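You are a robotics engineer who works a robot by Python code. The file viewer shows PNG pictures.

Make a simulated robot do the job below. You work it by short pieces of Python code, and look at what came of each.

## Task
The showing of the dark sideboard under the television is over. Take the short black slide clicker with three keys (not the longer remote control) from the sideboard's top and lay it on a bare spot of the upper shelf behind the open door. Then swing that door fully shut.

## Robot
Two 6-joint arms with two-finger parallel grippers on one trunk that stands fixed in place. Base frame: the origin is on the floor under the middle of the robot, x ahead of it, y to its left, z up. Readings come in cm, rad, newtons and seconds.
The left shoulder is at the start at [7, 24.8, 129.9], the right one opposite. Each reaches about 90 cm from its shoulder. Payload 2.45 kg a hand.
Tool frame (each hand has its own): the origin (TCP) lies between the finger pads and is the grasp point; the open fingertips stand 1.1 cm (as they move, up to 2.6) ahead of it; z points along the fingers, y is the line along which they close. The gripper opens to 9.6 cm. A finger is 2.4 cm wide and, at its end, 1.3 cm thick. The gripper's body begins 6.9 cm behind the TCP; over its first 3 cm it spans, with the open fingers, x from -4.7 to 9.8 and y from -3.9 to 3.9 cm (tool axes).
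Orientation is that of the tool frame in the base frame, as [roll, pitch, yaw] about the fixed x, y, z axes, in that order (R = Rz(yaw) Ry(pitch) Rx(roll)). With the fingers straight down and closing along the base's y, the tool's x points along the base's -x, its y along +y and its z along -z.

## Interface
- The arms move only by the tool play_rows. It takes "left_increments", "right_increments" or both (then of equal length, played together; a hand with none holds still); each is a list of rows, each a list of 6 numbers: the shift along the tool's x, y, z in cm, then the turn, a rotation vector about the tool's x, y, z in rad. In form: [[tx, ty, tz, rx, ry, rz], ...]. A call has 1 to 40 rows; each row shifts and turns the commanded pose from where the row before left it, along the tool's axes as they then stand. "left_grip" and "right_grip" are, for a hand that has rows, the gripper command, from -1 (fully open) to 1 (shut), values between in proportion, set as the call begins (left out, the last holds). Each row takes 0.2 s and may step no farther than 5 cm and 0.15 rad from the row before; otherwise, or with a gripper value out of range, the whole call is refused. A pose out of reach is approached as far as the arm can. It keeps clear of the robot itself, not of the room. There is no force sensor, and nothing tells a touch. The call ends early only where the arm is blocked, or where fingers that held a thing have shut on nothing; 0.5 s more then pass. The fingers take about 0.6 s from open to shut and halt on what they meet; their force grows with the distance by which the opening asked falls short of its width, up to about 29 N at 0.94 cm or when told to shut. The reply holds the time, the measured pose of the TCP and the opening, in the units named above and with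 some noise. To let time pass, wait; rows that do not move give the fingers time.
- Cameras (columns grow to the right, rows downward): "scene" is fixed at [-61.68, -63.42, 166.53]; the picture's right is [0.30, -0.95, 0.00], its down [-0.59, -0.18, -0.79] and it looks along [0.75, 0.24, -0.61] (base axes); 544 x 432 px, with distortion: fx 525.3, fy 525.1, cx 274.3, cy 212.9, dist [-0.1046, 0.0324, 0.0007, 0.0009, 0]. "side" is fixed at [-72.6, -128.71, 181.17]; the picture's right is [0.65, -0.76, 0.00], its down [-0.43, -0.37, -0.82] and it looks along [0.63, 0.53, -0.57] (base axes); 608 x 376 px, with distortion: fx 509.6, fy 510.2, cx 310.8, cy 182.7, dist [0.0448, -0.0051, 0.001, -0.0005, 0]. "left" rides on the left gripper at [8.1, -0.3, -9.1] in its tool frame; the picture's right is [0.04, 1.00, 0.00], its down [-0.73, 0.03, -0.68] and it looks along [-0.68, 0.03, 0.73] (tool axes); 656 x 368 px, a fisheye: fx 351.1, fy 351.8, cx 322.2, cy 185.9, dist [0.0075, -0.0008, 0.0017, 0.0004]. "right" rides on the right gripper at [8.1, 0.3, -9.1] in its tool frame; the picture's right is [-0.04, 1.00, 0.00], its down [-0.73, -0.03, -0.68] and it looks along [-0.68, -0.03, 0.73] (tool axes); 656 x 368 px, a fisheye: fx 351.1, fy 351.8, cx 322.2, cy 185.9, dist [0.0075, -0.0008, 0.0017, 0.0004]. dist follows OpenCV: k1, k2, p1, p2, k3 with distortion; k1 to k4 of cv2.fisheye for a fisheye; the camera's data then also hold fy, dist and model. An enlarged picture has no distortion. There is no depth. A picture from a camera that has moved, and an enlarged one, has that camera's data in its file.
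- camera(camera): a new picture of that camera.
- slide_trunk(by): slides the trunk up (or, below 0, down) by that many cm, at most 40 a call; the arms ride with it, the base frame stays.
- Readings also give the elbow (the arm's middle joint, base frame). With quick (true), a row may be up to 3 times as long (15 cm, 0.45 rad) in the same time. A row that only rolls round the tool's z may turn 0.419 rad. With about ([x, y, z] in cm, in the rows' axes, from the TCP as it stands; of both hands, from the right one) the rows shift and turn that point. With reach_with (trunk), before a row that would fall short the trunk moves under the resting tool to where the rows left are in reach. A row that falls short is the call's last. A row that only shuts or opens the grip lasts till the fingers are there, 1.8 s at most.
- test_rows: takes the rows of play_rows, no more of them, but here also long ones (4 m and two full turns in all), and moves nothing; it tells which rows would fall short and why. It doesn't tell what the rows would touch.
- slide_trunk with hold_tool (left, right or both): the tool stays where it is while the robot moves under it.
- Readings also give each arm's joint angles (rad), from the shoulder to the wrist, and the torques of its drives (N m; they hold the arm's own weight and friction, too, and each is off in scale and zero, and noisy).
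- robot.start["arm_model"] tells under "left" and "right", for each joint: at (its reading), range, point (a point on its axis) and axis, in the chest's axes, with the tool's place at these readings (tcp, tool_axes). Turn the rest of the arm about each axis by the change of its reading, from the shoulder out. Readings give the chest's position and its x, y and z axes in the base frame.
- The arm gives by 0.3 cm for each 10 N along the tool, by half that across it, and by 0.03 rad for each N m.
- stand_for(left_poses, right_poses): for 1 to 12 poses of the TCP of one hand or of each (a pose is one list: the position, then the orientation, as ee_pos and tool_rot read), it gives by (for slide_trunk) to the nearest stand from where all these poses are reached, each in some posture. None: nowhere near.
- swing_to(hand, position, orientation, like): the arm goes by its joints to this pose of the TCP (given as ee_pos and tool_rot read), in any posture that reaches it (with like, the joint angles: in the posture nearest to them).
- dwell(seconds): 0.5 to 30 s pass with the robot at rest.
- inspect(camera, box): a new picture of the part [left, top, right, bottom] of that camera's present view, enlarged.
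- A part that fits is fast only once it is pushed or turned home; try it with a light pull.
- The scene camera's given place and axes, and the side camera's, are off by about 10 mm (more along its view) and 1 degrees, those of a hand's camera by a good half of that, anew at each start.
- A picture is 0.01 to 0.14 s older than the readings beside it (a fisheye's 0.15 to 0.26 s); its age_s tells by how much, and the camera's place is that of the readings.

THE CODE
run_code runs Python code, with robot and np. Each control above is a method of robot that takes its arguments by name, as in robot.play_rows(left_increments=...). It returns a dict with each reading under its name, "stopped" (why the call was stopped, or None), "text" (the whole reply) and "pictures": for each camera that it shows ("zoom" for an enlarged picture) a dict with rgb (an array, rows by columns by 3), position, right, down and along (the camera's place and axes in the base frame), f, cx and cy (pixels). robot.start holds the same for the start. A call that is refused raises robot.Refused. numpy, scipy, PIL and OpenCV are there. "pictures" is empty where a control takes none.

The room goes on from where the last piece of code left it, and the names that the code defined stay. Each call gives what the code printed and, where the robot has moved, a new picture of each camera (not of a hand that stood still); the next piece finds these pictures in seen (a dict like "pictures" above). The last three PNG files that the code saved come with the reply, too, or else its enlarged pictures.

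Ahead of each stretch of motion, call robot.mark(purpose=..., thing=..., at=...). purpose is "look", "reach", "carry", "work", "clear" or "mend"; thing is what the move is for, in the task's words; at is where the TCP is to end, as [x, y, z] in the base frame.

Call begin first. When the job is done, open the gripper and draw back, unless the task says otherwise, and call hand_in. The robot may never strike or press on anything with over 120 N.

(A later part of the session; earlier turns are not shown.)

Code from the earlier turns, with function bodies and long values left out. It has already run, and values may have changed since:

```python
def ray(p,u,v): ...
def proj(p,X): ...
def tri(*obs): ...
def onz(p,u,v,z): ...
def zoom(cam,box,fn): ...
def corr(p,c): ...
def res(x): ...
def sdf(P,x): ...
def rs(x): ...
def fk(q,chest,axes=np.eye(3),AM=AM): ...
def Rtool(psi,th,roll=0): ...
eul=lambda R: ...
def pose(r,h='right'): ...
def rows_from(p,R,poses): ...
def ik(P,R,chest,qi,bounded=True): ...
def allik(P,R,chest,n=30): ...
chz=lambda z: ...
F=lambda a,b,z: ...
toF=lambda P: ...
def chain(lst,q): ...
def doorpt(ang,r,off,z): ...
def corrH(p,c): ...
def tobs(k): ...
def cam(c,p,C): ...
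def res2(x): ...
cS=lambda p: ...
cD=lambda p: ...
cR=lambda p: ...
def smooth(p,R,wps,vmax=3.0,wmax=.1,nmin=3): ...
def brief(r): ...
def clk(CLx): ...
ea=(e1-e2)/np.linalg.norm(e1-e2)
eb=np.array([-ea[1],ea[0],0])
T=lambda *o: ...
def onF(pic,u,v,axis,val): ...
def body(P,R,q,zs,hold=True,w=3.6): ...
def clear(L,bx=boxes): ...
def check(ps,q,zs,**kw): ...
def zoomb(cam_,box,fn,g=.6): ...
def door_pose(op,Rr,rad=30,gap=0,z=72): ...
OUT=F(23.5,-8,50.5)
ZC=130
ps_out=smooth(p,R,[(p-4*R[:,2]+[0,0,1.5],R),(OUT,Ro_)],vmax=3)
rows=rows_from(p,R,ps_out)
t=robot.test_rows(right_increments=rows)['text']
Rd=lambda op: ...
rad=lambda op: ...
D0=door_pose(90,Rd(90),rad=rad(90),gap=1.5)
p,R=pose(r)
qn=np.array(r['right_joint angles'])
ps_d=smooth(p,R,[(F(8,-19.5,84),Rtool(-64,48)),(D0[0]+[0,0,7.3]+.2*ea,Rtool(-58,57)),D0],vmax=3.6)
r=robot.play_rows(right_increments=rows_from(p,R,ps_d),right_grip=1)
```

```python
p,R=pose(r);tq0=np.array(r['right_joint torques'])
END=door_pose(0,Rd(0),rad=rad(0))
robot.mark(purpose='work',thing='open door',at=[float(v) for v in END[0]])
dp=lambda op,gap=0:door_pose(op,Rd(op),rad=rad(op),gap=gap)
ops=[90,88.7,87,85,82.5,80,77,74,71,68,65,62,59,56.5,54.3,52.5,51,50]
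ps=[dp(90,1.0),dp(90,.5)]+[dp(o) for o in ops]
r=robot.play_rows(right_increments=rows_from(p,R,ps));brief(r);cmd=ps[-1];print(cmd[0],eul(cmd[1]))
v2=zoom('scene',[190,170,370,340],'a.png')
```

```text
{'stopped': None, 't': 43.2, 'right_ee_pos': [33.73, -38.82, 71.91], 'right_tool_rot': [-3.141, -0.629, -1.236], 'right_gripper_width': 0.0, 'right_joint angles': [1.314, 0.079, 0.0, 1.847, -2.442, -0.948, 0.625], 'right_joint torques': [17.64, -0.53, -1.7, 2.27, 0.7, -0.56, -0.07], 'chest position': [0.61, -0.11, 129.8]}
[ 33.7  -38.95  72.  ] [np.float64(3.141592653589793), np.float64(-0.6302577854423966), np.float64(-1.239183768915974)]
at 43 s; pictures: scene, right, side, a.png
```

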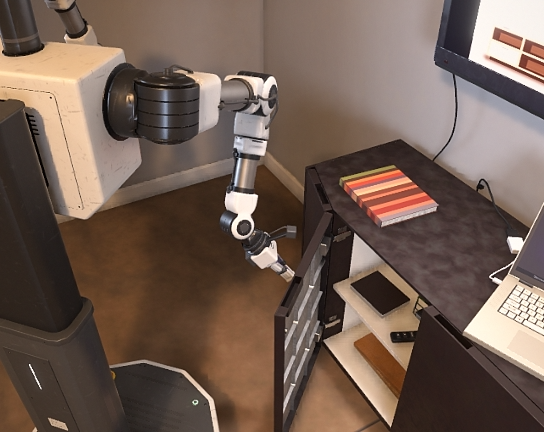

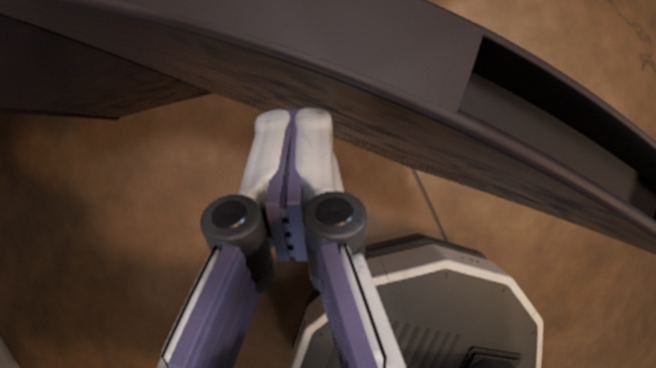

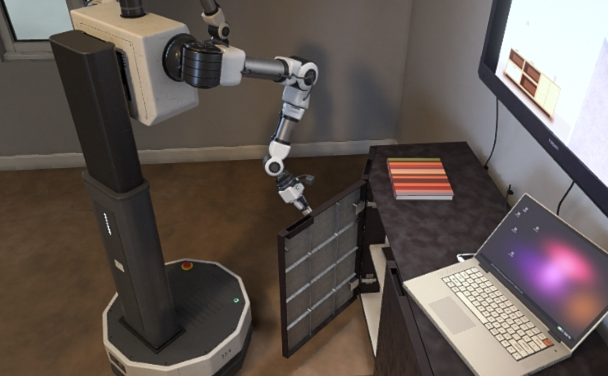

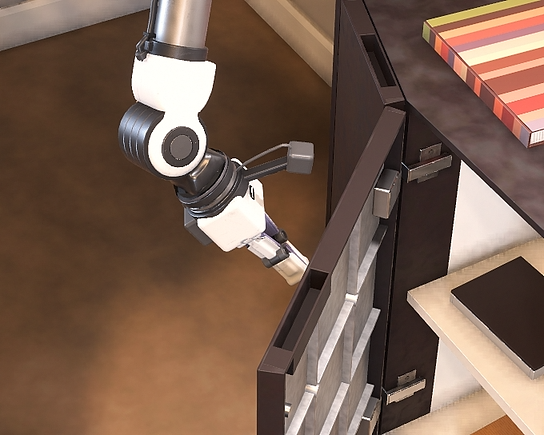

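```python
c=toF(onz(cS(v2),257,370,74.8));h=toF(onz(cS(v2),385,106,74.8));ang=np.degrees(np.arctan2(-(c-h)[1],(c-h)[0]));print(c,h,ang)
assert abs(ang-50)<4
ops=[49,47.3,45,42.3,39.3,36.3,33.3,30.3,27.3,24.3,21.5,19,16.5,14.3,12.3,10.5,8.8,7.3,6,4.8,3.8,3]
ps=[dp(o) for o in ops]
r=robot.play_rows(right_increments=rows_from(*cmd,ps));brief(r);cmd=ps[-1];print(cmd[0],eul(cmd[1]))
v3=zoom('scene',[375,265,465,345],'a.png');v4=zoom('side',[345,215,435,295],'b.png')
```

```text
[ 27.84 -34.63  74.8 ] [-0.15 -2.51 74.8 ] 48.92795268992564
{'stopped': None, 't': 48.7, 'right_ee_pos': [38.47, -58.63, 72.15], 'right_tool_rot': [3.139, -0.694, -1.32], 'right_gripper_width': 0.0, 'right_joint angles': [1.339, 0.515, 0.0, 1.524, -2.548, -0.742, 0.286], 'right_joint torques': [17.31, 2.46, -1.42, 0.26, 0.25, -0.84, -0.01], 'chest position': [0.5, -0.11, 129.84]}
[ 38.45 -58.46  72.  ] [np.float64(-3.1415926535897927), np.float64(-0.6940592658764118), np.float64(-1.3212142437597074)]
at 49 s; pictures: scene, right, side, a.png, b.png
```

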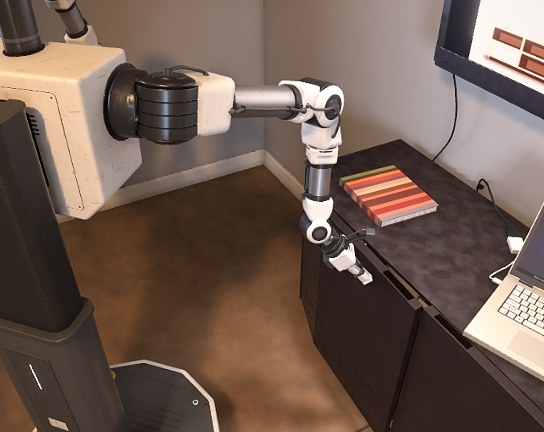

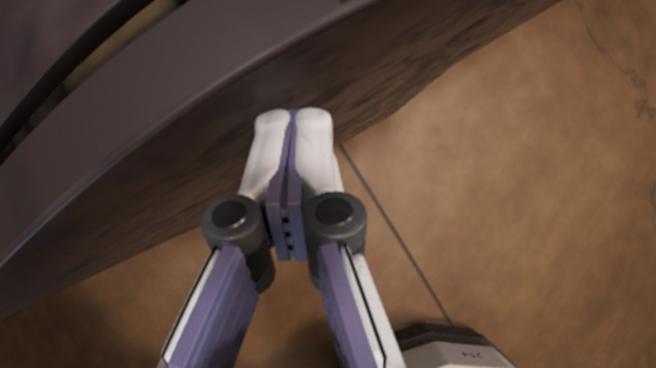

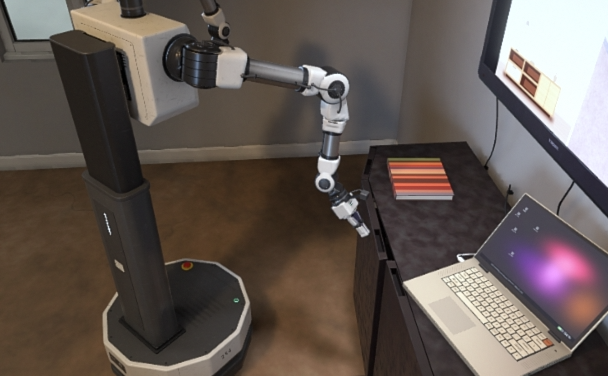

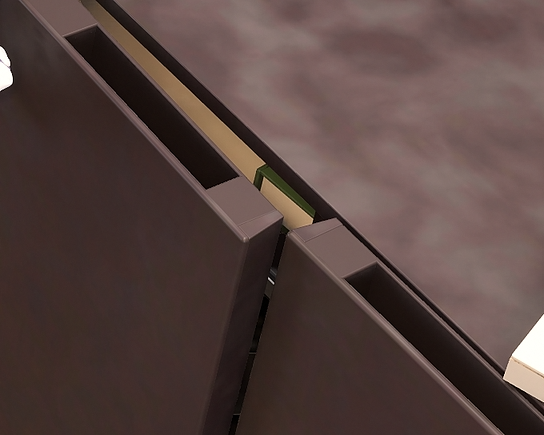

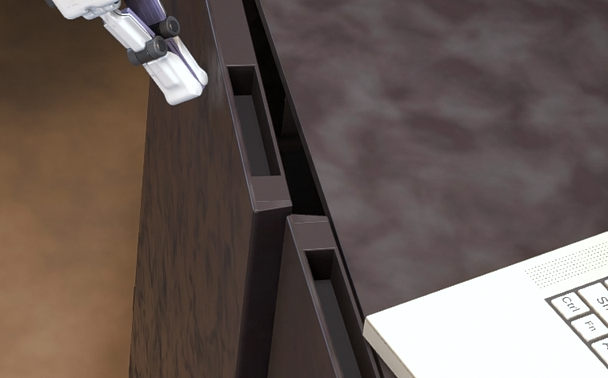

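```python
print(T((cS(v3),246,240),(cD(v4),254,211)),T((cS(v3),289,232),(cD(v4),287,217)))
ps=[dp(o) for o in(2.4,1.8,1.2,.7,.3,-.1,-.35)]
r=robot.play_rows(right_increments=rows_from(*cmd,ps));brief(r);cmd=ps[-1];print(cmd[0],eul(cmd[1]))
v3=zoom('scene',[375,265,465,345],'a.png');v4=zoom('side',[345,215,435,295],'b.png')
```

```text
(array([42.43, -4.28, 74.52]), [0.04, 0.04]) (array([42.95, -2.23, 74.38]), [0.09, 0.09])
{'stopped': None, 't': 50.5, 'right_ee_pos': [39.22, -59.58, 71.91], 'right_tool_rot': [3.135, -0.699, -1.329], 'right_gripper_width': 0.0, 'right_joint angles': [1.333, 0.52, 0.0, 1.475, -2.515, -0.705, 0.248], 'right_joint torques': [18.76, 2.56, -1.71, -1.79, 0.03, -1.52, -0.02], 'chest position': [0.48, -0.1, 129.83]}
[ 39.35 -59.6   72.  ] [np.float64(-3.1415926535897927), np.float64(-0.6986068182052191), np.float64(-1.3270610967538885)]
at 50 s; pictures: scene, right, side, a.png, b.png
```

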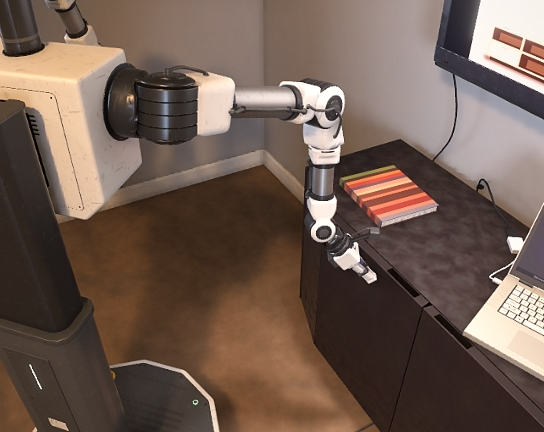

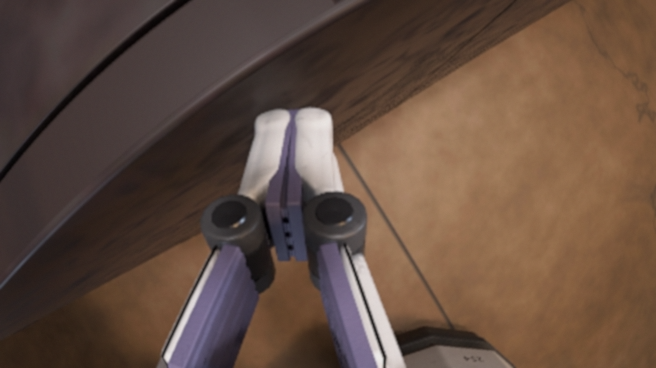

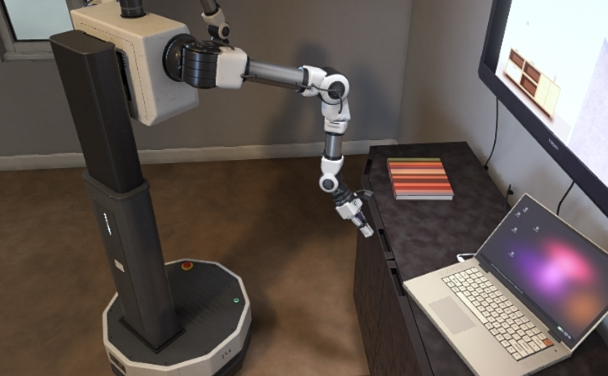

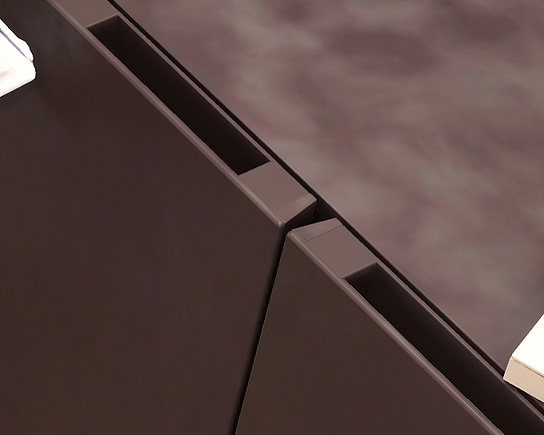

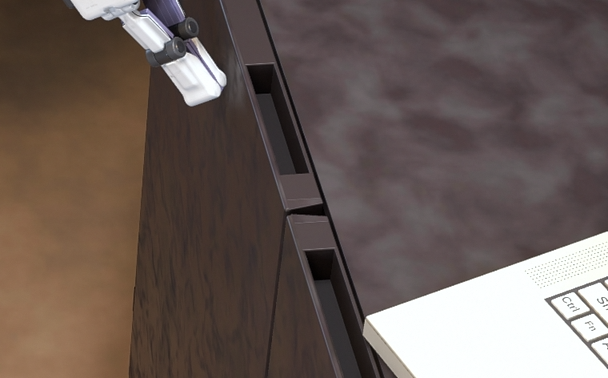

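```python
P0,Rr=cmd
A=P0-5*eb+[0,0,2.5];B=P0-10*eb+[0,0,14]
print(ik(B,Rr,chz(129.8),np.array(r['right_joint angles'])))
psA=smooth(P0,Rr,[(A,Rr)],vmax=3);psB=smooth(A,Rr,[(B,Rr)],vmax=3.5)
t=robot.test_rows(right_increments=rows_from(P0,Rr,psA+psB))['text'];print(t);assert 'every row' in t
robot.mark(purpose='clear',thing='door',at=[float(v) for v in B])
r=robot.play_rows(right_increments=rows_from(P0,Rr,psA))
r=robot.play_rows(right_increments=rows_from(A,Rr,psB),right_grip=-1);brief(r)
robot.dwell(seconds=2)
v3=zoom('scene',[375,265,465,345],'a.png');v4=zoom('side',[345,215,435,295],'b.png');v5=zoom('scene',[290,130,544,340],'c.png')
```

```text
(array([ 1.71,  0.7 ,  0.  ,  2.15, -2.62, -1.14,  0.22]), np.float64(2.742961737183836e-13))
every row is in reach
{'stopped': None, 't': 53.4, 'right_ee_pos': [32.15, -52.39, 86.04], 'right_tool_rot': [3.139, -0.697, -1.326], 'right_gripper_width': 9.63, 'right_joint angles': [1.719, 0.7, 0.0, 2.164, -2.625, -1.155, 0.229], 'right_joint torques': [14.49, -2.3, -1.67, 1.71, 0.47, -0.92, 0.0], 'chest position': [0.45, -0.13, 129.84]}
at 55 s; pictures: scene, right, side, a.png, b.png, c.png
```

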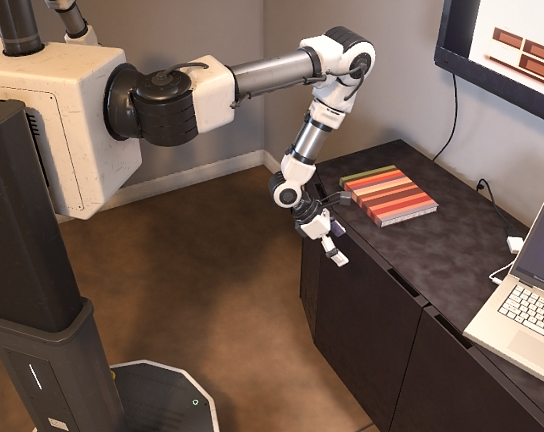

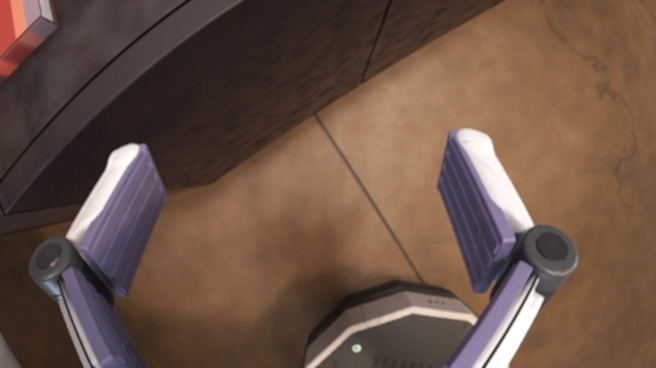

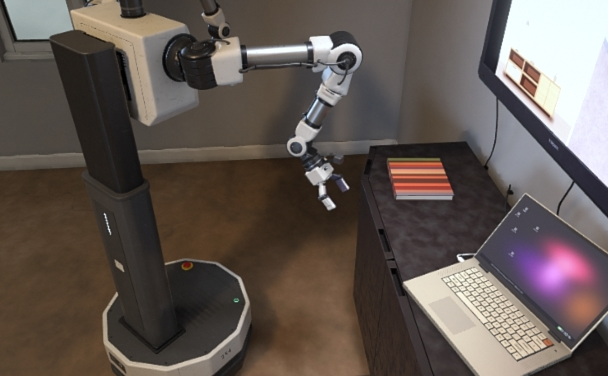

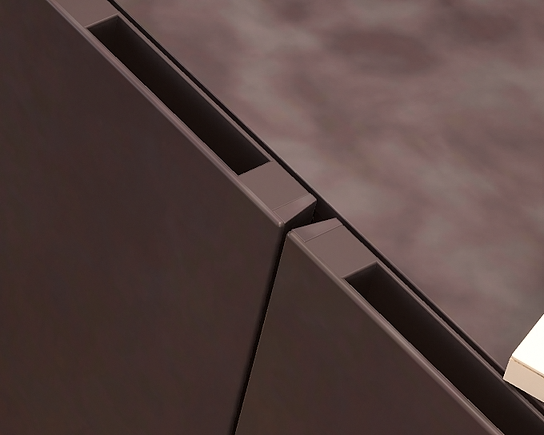

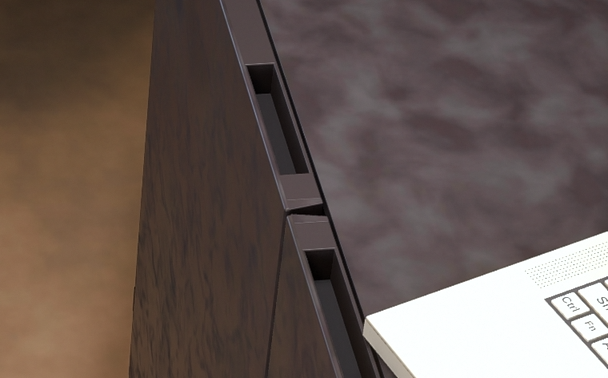

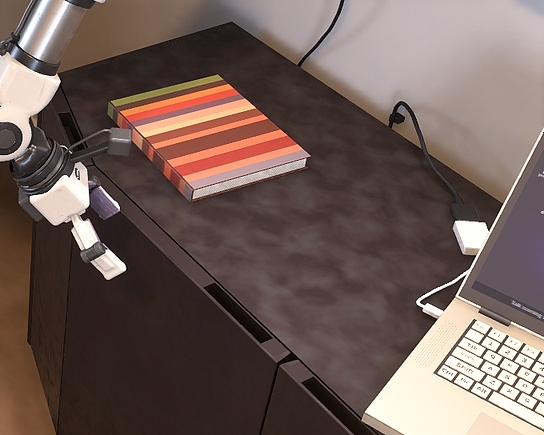

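Request:
hand_in()

```text
Handed in.
```

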